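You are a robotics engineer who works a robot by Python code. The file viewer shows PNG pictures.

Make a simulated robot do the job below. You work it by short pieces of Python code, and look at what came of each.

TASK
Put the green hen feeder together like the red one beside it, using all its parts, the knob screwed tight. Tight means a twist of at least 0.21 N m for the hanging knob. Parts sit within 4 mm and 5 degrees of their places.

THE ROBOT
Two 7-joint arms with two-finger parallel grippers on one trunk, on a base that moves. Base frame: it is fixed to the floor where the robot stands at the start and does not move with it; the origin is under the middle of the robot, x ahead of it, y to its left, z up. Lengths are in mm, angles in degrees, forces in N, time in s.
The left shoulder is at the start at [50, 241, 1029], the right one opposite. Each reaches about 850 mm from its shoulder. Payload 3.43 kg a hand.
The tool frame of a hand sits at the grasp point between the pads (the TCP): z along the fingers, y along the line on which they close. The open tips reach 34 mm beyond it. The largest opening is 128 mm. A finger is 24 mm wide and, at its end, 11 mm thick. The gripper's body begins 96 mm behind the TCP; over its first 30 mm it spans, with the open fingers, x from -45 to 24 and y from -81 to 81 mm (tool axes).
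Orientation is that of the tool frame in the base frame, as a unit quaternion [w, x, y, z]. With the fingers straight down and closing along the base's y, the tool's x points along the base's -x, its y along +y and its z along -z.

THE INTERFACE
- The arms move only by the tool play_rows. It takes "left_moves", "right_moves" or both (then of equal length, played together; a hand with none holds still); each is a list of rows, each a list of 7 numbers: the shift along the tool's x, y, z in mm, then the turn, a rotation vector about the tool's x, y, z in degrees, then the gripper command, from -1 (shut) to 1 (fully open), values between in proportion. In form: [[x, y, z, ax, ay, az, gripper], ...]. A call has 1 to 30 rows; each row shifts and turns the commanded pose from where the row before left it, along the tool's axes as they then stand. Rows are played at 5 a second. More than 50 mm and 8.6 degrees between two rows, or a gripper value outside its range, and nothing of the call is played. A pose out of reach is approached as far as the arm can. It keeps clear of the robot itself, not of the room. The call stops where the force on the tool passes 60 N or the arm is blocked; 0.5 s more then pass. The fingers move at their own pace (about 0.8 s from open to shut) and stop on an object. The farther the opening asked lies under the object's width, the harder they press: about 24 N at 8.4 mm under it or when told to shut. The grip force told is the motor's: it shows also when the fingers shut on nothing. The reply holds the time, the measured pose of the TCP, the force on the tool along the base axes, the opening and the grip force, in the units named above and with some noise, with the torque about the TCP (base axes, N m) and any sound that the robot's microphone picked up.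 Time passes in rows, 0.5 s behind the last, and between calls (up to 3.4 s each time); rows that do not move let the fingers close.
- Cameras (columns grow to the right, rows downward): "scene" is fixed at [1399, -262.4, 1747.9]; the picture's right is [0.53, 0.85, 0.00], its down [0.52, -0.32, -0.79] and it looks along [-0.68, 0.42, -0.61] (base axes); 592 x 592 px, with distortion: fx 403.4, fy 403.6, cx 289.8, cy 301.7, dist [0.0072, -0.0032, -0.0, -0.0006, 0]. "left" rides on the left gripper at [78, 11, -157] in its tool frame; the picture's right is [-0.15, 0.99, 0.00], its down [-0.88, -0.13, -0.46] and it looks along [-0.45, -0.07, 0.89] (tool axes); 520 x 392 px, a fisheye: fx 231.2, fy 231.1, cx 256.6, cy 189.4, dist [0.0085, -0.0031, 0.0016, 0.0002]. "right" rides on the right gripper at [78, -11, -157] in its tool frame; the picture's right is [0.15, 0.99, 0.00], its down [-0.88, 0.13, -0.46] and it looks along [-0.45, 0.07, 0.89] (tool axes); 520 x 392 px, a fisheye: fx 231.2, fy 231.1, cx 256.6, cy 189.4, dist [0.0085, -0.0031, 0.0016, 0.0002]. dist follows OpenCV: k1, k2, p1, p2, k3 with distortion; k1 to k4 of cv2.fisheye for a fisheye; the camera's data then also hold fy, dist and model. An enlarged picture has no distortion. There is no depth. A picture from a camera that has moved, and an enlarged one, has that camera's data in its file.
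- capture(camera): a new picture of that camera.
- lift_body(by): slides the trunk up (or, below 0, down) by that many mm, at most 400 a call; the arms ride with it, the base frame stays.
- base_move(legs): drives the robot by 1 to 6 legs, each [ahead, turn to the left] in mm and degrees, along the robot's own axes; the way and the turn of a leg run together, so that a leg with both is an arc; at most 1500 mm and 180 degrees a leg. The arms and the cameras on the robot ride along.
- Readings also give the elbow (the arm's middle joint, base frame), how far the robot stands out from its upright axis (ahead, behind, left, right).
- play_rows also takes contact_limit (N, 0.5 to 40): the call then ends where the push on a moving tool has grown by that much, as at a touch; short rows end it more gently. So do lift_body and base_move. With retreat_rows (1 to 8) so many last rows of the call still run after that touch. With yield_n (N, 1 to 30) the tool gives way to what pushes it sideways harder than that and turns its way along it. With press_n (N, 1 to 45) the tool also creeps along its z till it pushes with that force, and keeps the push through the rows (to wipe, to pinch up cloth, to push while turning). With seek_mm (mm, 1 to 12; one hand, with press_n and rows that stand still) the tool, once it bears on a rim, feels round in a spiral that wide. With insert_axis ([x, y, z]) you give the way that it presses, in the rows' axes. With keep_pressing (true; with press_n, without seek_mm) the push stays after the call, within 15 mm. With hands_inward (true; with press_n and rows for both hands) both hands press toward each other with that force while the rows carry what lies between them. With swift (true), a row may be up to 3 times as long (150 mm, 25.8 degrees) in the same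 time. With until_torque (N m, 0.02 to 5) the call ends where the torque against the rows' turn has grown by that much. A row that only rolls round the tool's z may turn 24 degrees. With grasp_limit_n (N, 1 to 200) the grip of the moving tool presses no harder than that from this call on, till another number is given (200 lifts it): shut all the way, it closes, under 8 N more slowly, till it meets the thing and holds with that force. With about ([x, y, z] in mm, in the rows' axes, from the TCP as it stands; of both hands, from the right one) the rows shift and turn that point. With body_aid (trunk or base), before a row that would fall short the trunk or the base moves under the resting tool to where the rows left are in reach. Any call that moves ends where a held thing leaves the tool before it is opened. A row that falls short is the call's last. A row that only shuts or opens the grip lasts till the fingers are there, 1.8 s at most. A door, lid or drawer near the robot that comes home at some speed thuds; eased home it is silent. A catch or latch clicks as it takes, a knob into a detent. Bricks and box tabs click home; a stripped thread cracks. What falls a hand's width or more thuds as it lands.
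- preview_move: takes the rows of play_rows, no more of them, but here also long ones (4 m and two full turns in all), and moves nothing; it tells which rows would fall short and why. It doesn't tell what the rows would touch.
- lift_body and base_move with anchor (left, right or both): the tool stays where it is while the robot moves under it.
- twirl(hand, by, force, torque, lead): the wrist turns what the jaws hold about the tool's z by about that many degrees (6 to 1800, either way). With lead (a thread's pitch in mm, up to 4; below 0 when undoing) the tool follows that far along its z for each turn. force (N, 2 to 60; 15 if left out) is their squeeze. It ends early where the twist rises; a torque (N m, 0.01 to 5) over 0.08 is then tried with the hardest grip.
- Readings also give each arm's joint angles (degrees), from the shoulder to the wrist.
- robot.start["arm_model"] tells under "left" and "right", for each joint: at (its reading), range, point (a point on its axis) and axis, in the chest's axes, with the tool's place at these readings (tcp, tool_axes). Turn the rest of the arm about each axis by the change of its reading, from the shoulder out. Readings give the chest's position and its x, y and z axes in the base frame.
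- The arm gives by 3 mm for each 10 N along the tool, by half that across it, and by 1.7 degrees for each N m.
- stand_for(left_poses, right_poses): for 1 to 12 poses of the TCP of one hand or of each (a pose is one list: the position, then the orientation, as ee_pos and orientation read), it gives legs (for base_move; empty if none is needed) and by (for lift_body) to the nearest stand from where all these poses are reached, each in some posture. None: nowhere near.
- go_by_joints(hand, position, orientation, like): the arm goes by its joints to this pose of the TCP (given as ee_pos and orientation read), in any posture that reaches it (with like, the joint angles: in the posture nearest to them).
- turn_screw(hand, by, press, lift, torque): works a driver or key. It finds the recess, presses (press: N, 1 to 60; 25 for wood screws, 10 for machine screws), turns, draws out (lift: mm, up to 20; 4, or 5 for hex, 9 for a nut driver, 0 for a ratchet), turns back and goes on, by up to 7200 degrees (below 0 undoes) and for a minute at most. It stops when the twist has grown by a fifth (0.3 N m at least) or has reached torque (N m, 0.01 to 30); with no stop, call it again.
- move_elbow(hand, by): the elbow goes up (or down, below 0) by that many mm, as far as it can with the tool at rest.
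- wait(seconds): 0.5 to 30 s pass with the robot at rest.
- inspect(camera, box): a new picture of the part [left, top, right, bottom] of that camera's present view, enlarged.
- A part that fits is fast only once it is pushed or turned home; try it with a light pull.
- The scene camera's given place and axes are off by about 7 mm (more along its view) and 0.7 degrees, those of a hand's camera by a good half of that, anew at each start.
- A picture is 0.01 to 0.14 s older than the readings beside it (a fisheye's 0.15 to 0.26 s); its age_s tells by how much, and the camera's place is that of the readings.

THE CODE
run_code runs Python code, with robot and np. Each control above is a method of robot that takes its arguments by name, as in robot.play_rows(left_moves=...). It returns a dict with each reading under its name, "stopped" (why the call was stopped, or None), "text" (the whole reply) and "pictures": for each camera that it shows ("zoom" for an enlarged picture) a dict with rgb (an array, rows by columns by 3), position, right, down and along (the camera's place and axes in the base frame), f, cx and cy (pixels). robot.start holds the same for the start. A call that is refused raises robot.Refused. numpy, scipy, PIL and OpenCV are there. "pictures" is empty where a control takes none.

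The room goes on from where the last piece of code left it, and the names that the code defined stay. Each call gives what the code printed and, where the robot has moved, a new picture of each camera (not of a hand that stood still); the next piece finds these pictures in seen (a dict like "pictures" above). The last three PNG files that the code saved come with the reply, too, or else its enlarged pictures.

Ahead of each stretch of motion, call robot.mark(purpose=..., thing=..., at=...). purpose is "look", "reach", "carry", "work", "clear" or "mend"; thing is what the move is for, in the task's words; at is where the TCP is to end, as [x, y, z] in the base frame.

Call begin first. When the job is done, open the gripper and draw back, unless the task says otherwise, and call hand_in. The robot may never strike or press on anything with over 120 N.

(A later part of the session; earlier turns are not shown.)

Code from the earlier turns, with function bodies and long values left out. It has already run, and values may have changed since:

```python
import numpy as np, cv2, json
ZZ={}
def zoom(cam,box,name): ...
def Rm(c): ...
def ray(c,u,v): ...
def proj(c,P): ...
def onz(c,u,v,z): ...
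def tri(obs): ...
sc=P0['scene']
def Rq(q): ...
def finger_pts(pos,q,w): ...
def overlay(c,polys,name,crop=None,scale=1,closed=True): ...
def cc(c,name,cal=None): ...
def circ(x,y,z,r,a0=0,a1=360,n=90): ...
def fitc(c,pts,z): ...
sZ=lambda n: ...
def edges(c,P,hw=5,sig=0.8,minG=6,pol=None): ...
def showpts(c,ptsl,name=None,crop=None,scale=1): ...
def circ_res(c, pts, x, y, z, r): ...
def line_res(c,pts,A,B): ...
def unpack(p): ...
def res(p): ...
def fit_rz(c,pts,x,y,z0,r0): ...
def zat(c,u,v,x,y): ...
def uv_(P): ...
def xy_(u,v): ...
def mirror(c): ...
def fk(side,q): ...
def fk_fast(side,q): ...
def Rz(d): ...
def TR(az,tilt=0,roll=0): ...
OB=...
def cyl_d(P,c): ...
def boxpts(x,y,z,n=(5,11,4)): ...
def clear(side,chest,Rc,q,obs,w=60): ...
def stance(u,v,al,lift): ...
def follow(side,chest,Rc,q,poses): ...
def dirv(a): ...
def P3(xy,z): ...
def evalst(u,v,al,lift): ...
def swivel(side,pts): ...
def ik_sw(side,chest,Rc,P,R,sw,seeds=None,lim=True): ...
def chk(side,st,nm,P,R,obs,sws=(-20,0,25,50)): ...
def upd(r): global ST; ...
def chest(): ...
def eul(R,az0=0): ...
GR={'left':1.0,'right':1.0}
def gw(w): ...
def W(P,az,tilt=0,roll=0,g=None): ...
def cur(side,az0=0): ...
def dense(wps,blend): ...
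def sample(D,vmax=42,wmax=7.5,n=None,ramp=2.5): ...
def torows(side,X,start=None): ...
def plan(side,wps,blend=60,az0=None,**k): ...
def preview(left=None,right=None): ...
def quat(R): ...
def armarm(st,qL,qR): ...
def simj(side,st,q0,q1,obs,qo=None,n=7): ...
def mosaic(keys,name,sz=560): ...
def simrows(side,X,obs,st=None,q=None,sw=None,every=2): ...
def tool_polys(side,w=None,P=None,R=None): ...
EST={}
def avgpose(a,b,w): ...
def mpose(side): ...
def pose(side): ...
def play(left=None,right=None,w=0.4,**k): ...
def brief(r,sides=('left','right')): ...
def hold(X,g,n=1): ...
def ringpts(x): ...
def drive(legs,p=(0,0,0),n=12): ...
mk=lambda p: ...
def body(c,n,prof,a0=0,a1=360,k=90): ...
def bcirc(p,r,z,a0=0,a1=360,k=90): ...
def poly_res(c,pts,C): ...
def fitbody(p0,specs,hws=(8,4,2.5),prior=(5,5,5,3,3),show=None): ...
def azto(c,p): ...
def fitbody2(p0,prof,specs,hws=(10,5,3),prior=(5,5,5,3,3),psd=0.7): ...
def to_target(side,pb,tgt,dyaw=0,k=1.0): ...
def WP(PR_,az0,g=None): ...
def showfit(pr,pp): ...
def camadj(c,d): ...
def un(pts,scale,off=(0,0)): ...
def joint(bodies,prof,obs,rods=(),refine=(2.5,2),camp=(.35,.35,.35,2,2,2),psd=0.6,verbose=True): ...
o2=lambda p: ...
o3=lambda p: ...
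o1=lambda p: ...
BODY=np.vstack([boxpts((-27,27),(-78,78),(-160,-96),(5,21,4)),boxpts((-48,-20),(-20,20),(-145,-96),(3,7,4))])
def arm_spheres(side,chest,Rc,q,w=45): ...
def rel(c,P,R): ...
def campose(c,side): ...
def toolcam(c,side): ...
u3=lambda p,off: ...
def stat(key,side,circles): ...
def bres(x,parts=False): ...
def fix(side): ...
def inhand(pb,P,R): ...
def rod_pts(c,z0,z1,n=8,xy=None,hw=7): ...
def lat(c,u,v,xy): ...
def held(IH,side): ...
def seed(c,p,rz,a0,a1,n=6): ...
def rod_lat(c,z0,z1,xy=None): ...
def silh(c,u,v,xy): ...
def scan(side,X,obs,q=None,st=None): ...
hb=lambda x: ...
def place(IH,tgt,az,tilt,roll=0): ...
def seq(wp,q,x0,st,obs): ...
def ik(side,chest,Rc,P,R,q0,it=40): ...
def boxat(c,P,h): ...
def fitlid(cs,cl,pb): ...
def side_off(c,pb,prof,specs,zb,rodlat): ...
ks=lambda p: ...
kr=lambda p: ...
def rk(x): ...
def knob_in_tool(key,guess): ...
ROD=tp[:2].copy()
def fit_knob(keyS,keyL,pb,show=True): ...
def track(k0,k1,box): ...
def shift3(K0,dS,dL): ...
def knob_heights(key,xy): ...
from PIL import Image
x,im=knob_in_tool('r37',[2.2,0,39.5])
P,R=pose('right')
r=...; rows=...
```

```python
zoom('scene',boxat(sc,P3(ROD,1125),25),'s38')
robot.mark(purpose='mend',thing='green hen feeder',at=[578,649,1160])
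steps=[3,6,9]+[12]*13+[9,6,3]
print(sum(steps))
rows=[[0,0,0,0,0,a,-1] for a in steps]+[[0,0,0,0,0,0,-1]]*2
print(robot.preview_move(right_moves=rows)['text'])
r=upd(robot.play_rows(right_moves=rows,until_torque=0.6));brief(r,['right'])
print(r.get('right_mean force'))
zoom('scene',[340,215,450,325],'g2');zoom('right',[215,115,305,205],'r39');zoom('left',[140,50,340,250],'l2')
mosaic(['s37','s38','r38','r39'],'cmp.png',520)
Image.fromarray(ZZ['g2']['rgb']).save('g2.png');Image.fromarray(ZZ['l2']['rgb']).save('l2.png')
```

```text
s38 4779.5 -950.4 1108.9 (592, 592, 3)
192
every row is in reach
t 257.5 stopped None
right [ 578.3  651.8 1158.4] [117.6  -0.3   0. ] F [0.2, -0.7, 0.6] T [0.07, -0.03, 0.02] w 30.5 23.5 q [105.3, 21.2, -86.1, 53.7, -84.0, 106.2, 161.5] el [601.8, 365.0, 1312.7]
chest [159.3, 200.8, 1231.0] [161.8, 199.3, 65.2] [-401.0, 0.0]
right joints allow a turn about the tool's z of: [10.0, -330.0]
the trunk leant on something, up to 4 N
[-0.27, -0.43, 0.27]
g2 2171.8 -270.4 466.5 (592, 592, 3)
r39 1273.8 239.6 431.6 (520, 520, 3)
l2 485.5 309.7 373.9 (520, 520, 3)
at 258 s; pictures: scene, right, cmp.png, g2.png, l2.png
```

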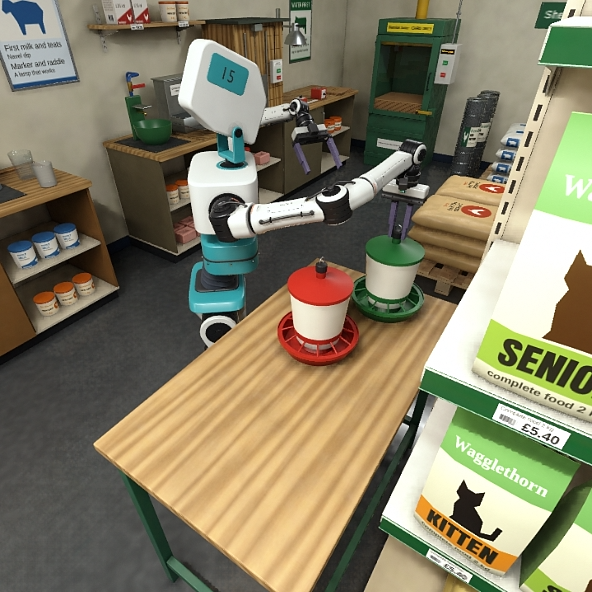

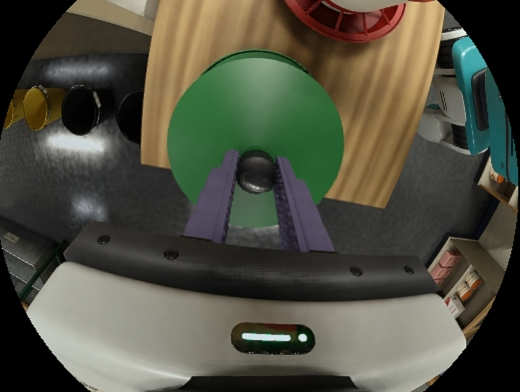

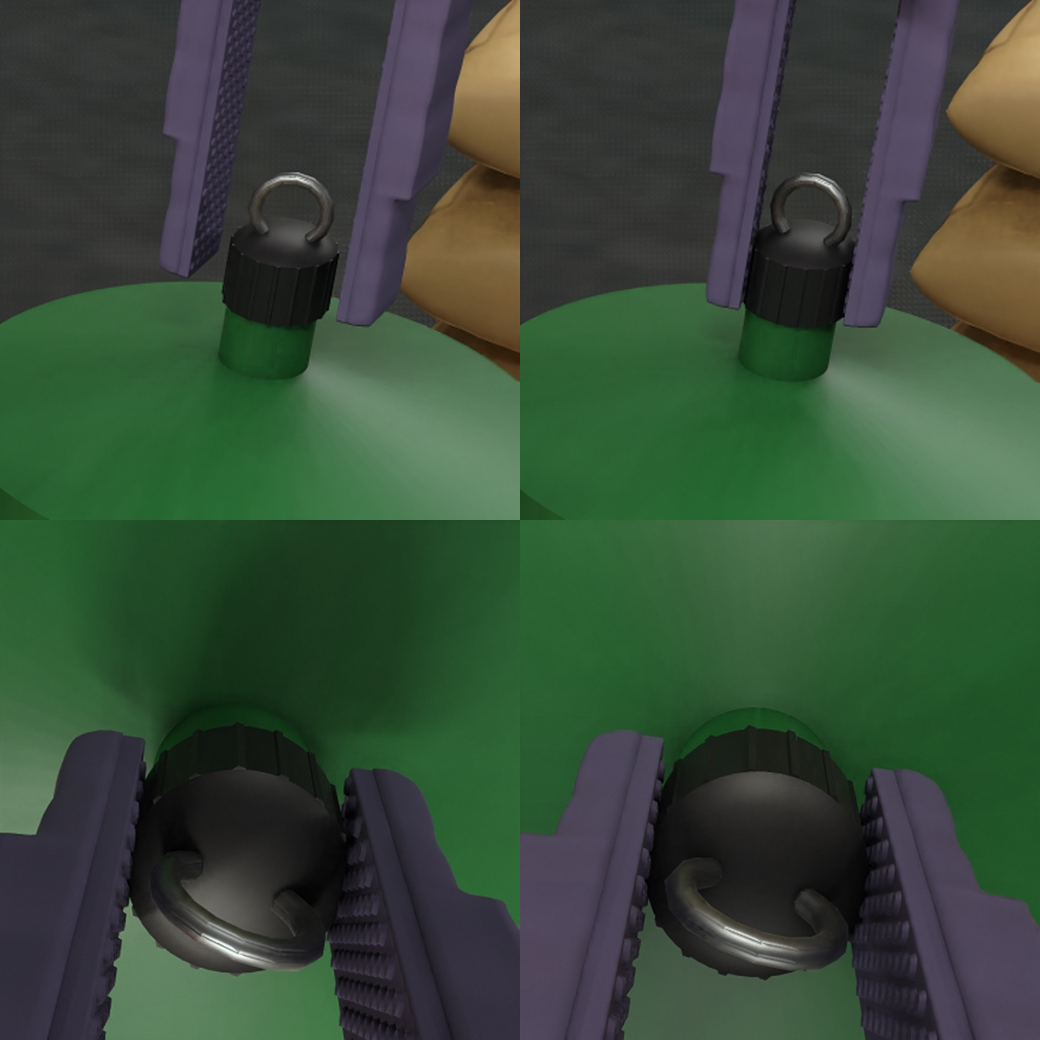

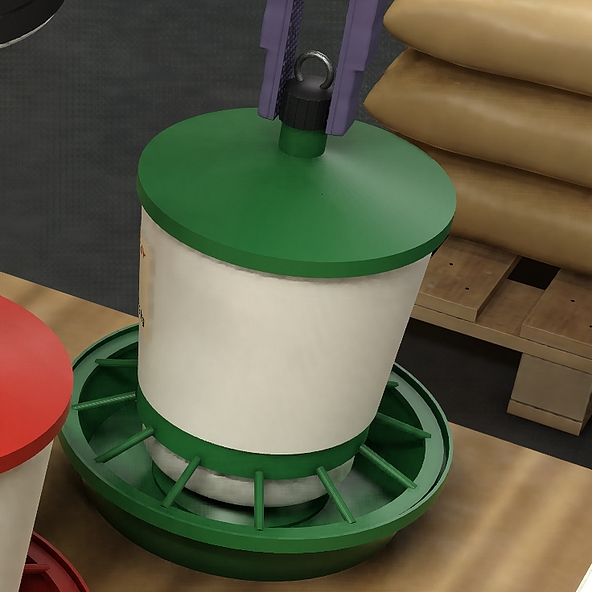

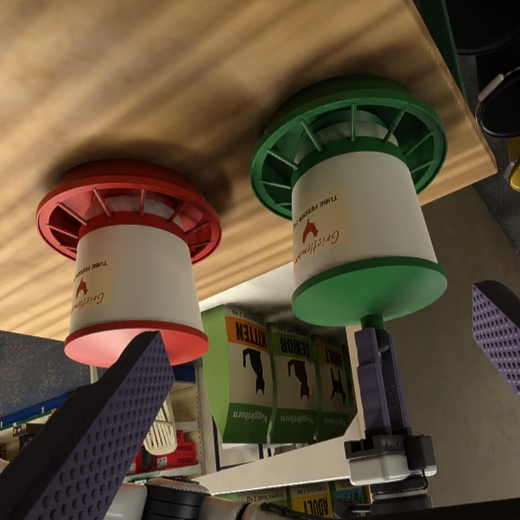

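```python
print(r['text'])
zoom('scene',[160,30,400,270],'t1');zoom('scene',[160,200,340,380],'t2');zoom('left',[0,0,260,260],'t3');zoom('right',[330,0,520,260],'t4')
Image.fromarray(np.hstack([ZZ['t1']['rgb'],ZZ['t2']['rgb']])).save('ta.png')
Image.fromarray(ZZ['t3']['rgb']).save('tb.png');Image.fromarray(ZZ['t4']['rgb']).save('tc.png')
print(OB.keys(), BODY)
print([onz(sc,u,v,851.5).round() for u,v in ((95,443),(285,288),(325,260))] )
```

```text
t: 257.5
left_ee_pos: [166.0, 634.5, 1255.7]
left_orientation: [0.424, 0.039, 0.904, -0.018]
left_contact_force: [-0.1, 0.0, -0.8]
left_mean force: [-0.17, -0.01, -0.04]
left_torque: [0.0, 0.01, 0.0]
left_grip_width: 126.2
left_finger_force: 0.0
left_joint angles: [145.6, 73.1, -117.2, 117.4, -41.8, 61.0, 151.5]
left_elbow: [-277.2, 530.9, 1312.5]
right_ee_pos: [578.3, 651.8, 1158.4]
right_orientation: [0.001, 0.856, -0.518, 0.002]
right_contact_force: [0.2, -0.7, 0.6]
right_mean force: [-0.27, -0.43, 0.27]
right_torque: [0.07, -0.03, 0.02]
right_grip_width: 30.5
right_finger_force: 23.5
right_joint angles: [105.3, 21.2, -86.1, 53.7, -84.0, 106.2, 161.5]
right_elbow: [601.8, 365.0, 1312.7]
right joints allow a turn about the tool's z of: [10.0, -330.0]
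the trunk leant on something, up to 4 N
trunk travel left (down, up): [-401.0, 0.0]
robot x, y, heading: [161.8, 199.3, 65.2]
stands out: [652.0, 280.0, 600.0, 398.0]
chest position: [159.3, 200.8, 1231.0]
chest axes: [[0.4182, 0.9084, -0.0006], [-0.9084, 0.4182, 0.0001], [0.0004, 0.0005, 1.0]]
t1 995.9 319.9 669.3 (592, 592, 3)
t2 1327.5 426.7 334.3 (592, 592, 3)
t3 121.3 259.8 259.8 (520, 520, 3)
t4 121.3 259.8 259.8 (520, 520, 3)
dict_keys(['red', 'hopper', 'pan', 'rod']) [[ -27.          -78.         -160.        ]
 [ -27.          -78.         -138.66666667]
 [ -27.          -78.         -117.33333333]
 ...
 [ -20.           20.         -128.66666667]
 [ -20.           20.         -112.33333333]
 [ -20.           20.          -96.        ]]
[array([ 641., -367.,  852.]), array([319., 383., 851.]), array([234., 632., 852.])]
at 258 s; pictures: ta.png, tb.png, tc.png
```

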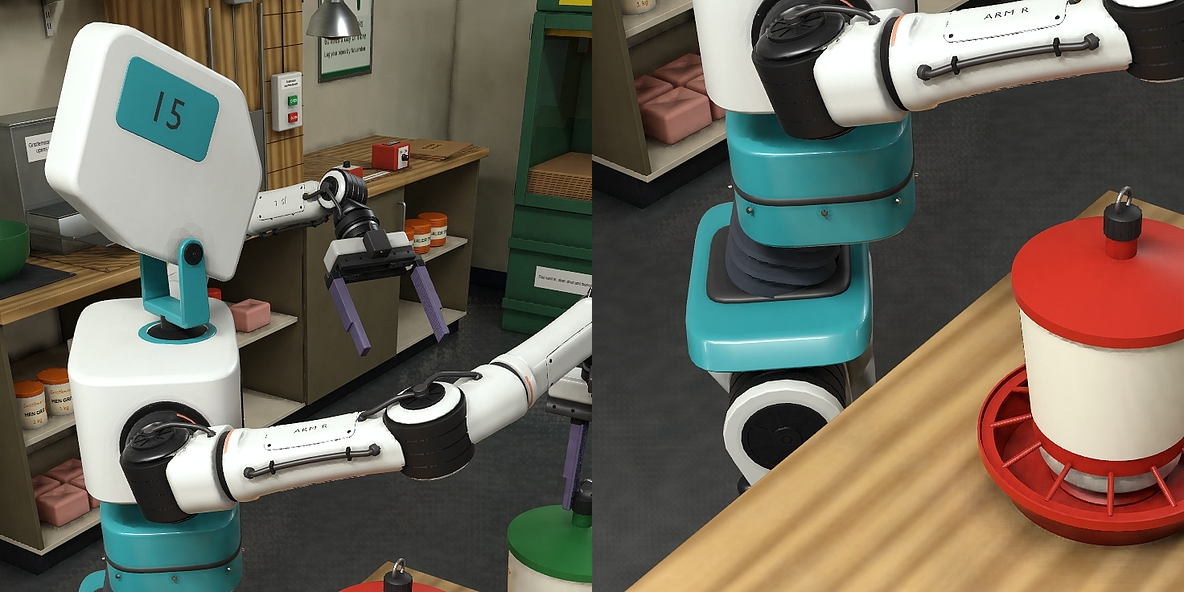

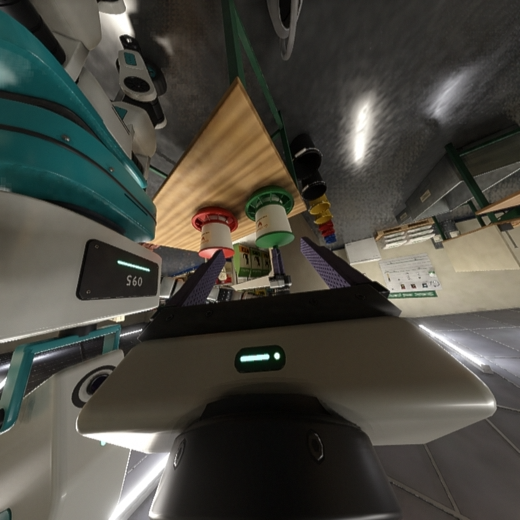

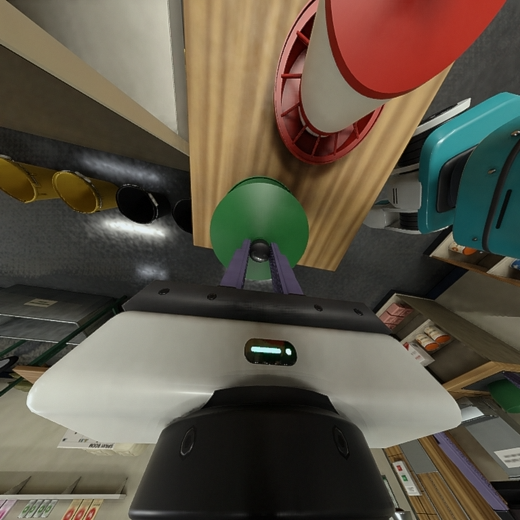

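```python
zoom('right',[390,20,520,170],'u1');zoom('left',[40,40,170,200],'u2');zoom('left',[20,0,150,130],'u3')
for k in('u1','u2','u3'): print(ZZ[k]['position'],ZZ[k]['along'])
```

```text
u1 253.7 -24.3 543.9 (520, 520, 3)
u2 235.2 504.3 504.3 (520, 520, 3)
u3 279.4 598.9 598.9 (520, 520, 3)
[ 625.   588.3 1314.9] [-0.2644  0.366  -0.8923]
[  -3.   661.5 1295.7] [ 0.964  -0.1472 -0.221 ]
[  -3.   661.5 1295.7] [ 0.964  -0.1472 -0.221 ]
at 258 s; pictures: u1.png, u2.png, u3.png
```

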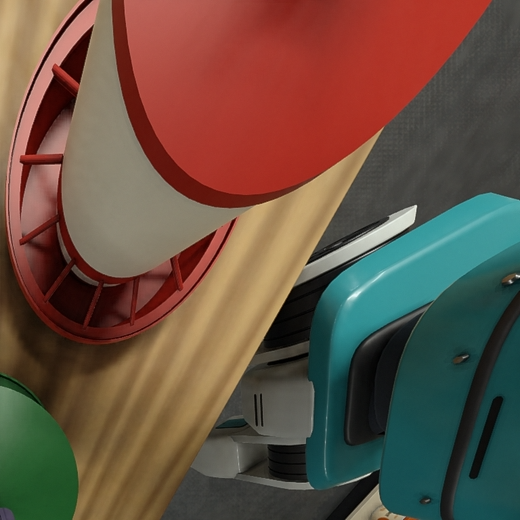

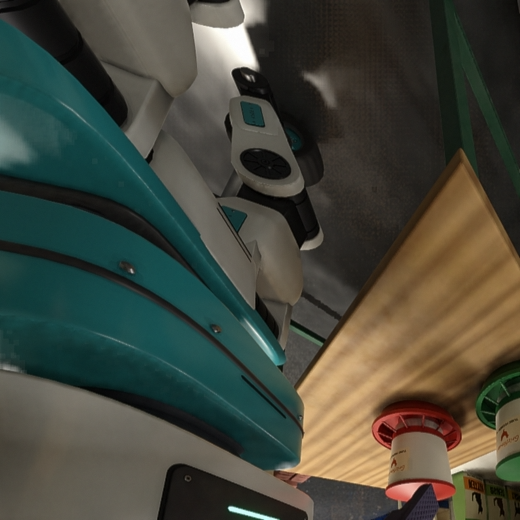

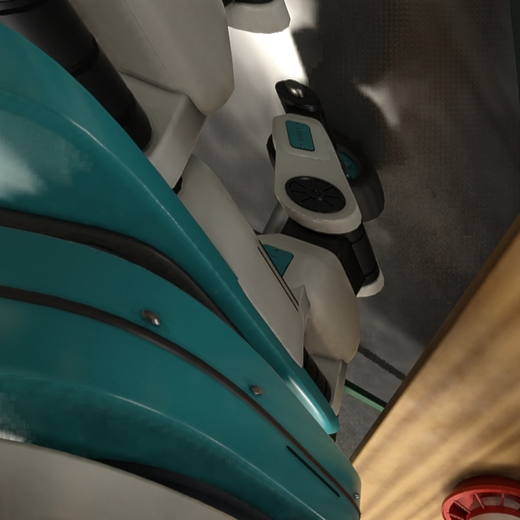

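```python
fix('right');c0=cur('right',117);print(c0)
GR['right']=gw(60)
X=plan('right',[W([c0[0],c0[1],1228],c0[3],0,0,gw(80)),W([540,610,1285],c0[3]+15,10,0,gw(100))],blend=25)
print(X.round(1))
rows_,q=scan('right',X,['red','hopper'])
preview(right=X)
GR['right']=-1
```

```text
[ 5.79237864e+02  6.51481975e+02  1.15770930e+03  1.17530570e+02
 -2.27414200e-01  5.54041808e-02 -1.00000000e+00]
[[ 5.7920e+02  6.5150e+02  1.1648e+03  1.1750e+02 -2.0000e-01  0.0000e+00
  -0.0000e+00]
 [ 5.7920e+02  6.5150e+02  1.1862e+03  1.1750e+02 -1.0000e-01  0.0000e+00
   1.0000e-01]
 [ 5.7730e+02  6.4950e+02  1.2216e+03  1.1830e+02  5.0000e-01  0.0000e+00
   2.0000e-01]
 [ 5.6490e+02  6.3640e+02  1.2488e+03  1.2300e+02  3.6000e+00  0.0000e+00
   4.0000e-01]
 [ 5.5110e+02  6.2170e+02  1.2689e+03  1.2830e+02  7.2000e+00  0.0000e+00
   5.0000e-01]
 [ 5.4280e+02  6.1290e+02  1.2810e+03  1.3150e+02  9.3000e+00  0.0000e+00
   5.0000e-01]
 [ 5.4000e+02  6.1000e+02  1.2850e+03  1.3250e+02  1.0000e+01  0.0000e+00
   6.0000e-01]]
red [59, 68, 83, 87, 88, 89, 89] upper
hopper [15, 29, 62, 87, 107, 119, 122] fing
shelf [219, 219, 221, 235, 249, 258, 260] body
e [0, 0, 0, 0, 0, 0, 0] 
[115.0, 26.0, -77.0, 61.0, -75.0, 113.0, 155.0] -10
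every row is in reach
at 258 s; pictures: scene
```

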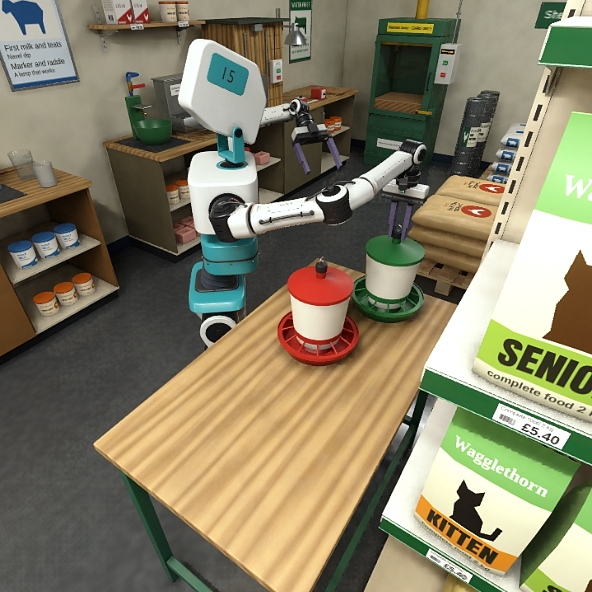

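```python
robot.mark(purpose='clear',thing='hanging knob',at=[540,610,1285])
x0=c0.copy();x0[6]=gw(60)
X=np.vstack([x0,X])
r=play(right=X)
zoom('scene',[265,215,435,385],'f1');zoom('left',[135,55,335,215],'f2');zoom('right',[150,40,370,260],'f3')
```

```text
t 261.3 stopped None
right [ 538.1  608.  1287.9] [132.6   9.8   0.3] F [1.0, 0.7, -0.1] T [-0.02, -0.01, 0.02] w 99.8 0.1 q [125.9, 26.4, -97.9, 60.8, -60.4, 104.0, 151.4] el [606.3, 301.9, 1398.4]
chest [158.6, 199.7, 1232.1] [161.8, 199.3, 65.2] [-401.0, 0.0]
right joints allow a turn about the tool's z of: [20.0, -320.0]
f1 1404.6 86.3 301.8 (592, 592, 3)
f2 488.5 324.5 409.5 (520, 520, 3)
f3 426.6 250.2 364.3 (520, 520, 3)
at 261 s; pictures: scene, right, f1.png, f2.png, f3.png
```

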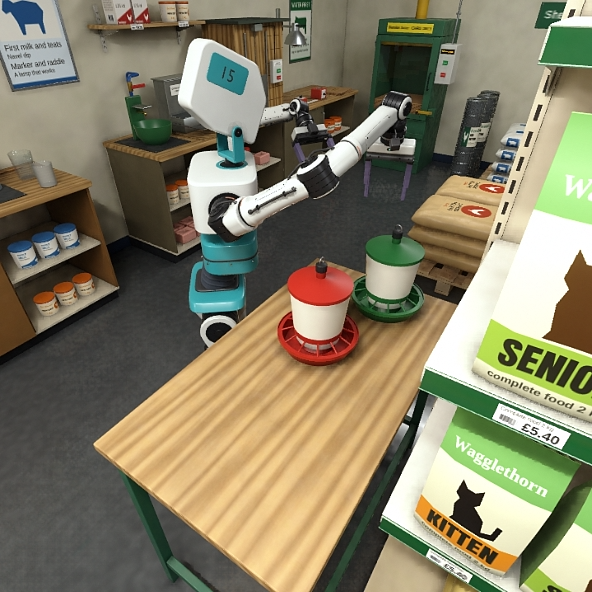

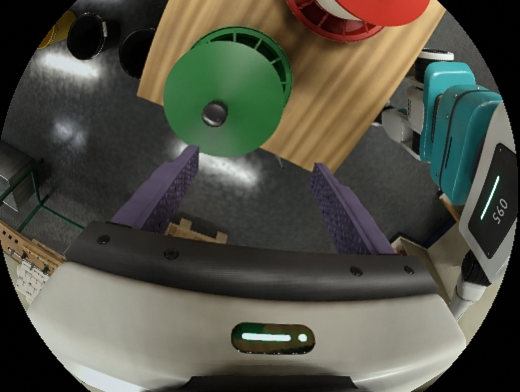

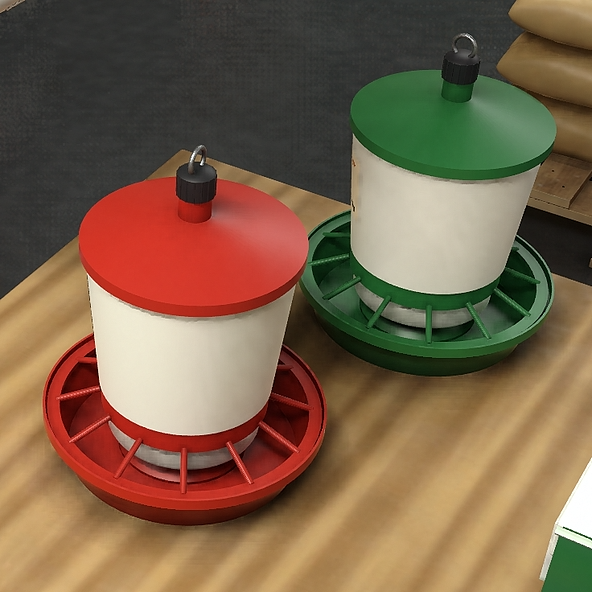

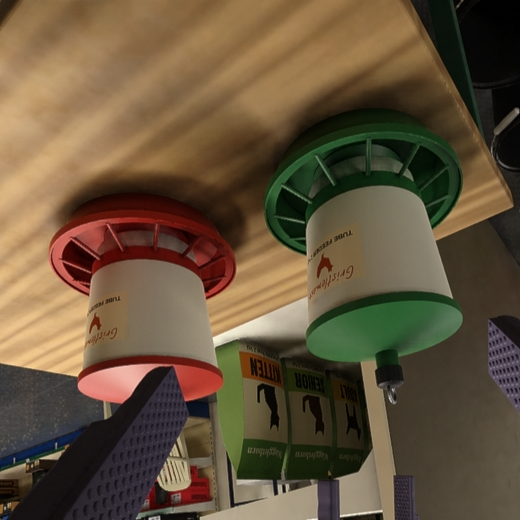

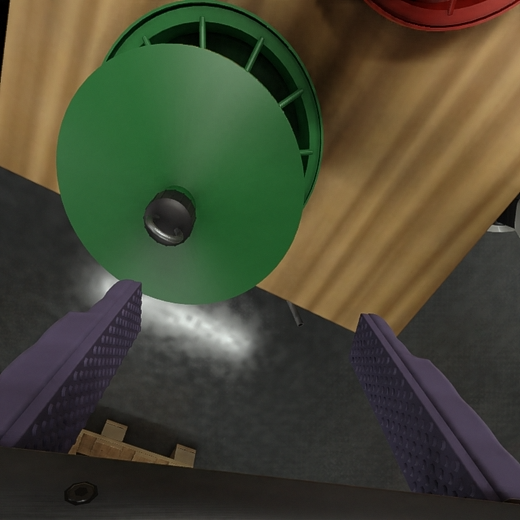

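```python
zoom('right',[255,135,305,185],'w1')
zoom('scene',boxat(sc,P3(ROD,1125),25),'s40');im1=knob_heights('s40',ROD+np.array([0.5,2]))
zoom('scene',boxat(sc,P3((615,325),1125),25),'s40r');im2=knob_heights('s40r',np.array([615.,325.]))
zoom('scene',[345,250,435,335],'s41');zoom('scene',[268,285,368,375],'s41r')
Image.fromarray(np.hstack([im1,im2])).save('o1.png')
mosaic(['s41','s41r'],'o2.png',592)
Image.fromarray(np.hstack([ZZ['w1']['rgb'][:520,:520],cv2.resize(np.array(Image.open('now_right.png'))[0:130,160:290],(520,520))])).save('o3.png')
```

```text
w1 1939.8 56.7 514.4 (520, 520, 3)
s40 4779.5 -950.4 1108.9 (592, 592, 3)
s40 knob base [ 578.94  651.32 1124.85] knob top [ 578.23  650.69 1145.91] boss foot [ 578.6   651.02 1106.35] base-foot 18.49
s40r 4771.6 -61.3 706.1 (592, 592, 3)
s40r knob base [ 615.27  325.36 1125.71] knob top [ 615.29  325.39 1145.74] boss foot [ 615.28  325.37 1105.39] base-foot 20.32
s41 2653.8 -363.4 356.5 (592, 592, 3)
s41r 2387.8 128.8 128.6 (592, 592, 3)
at 261 s; pictures: o1.png, o2.png, o3.png
```

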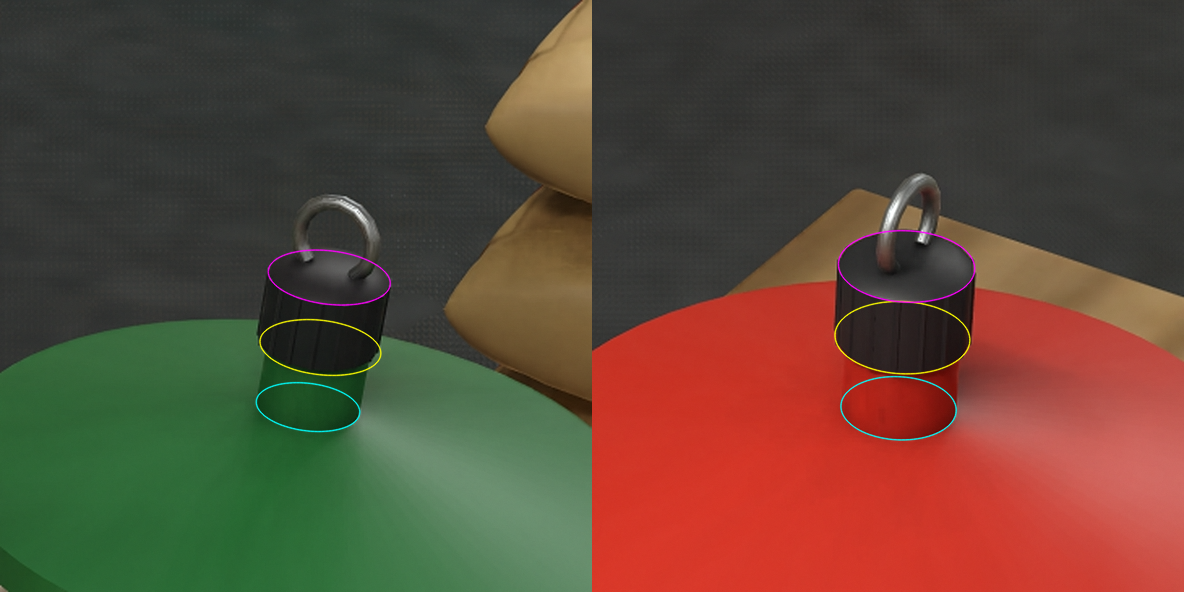

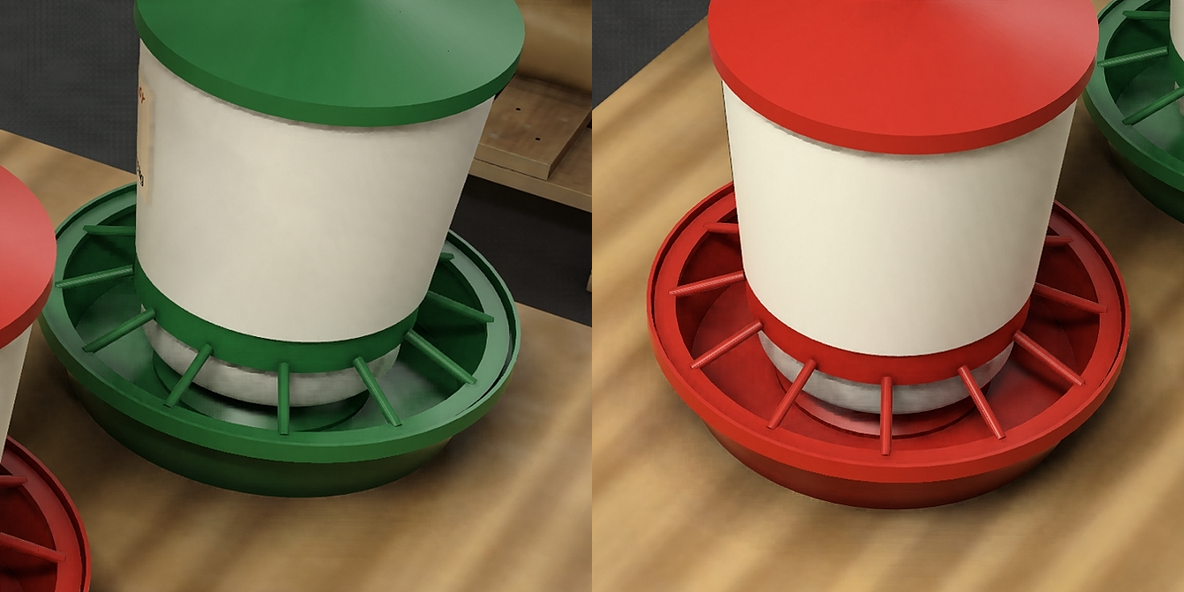

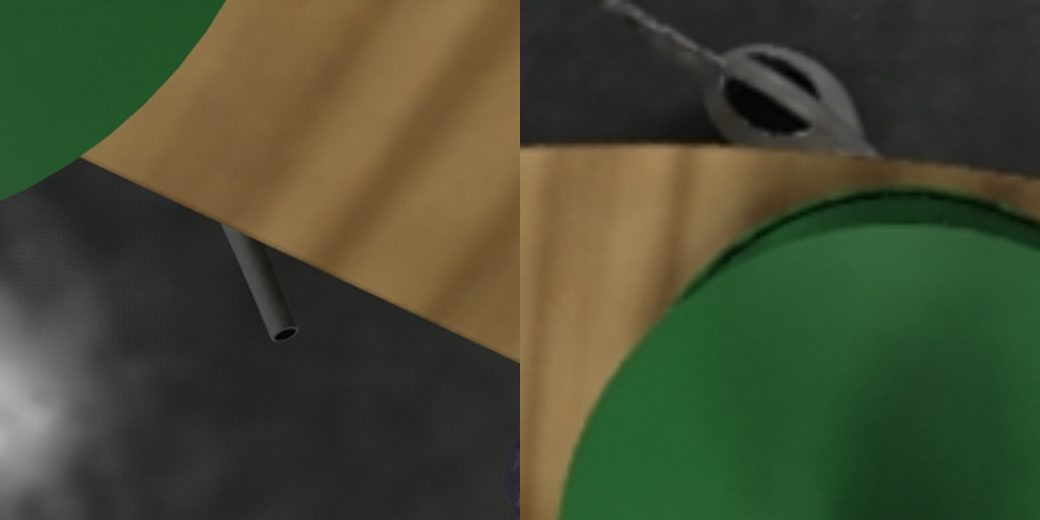

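Request:
hand_in()

```text
Handed in.
```

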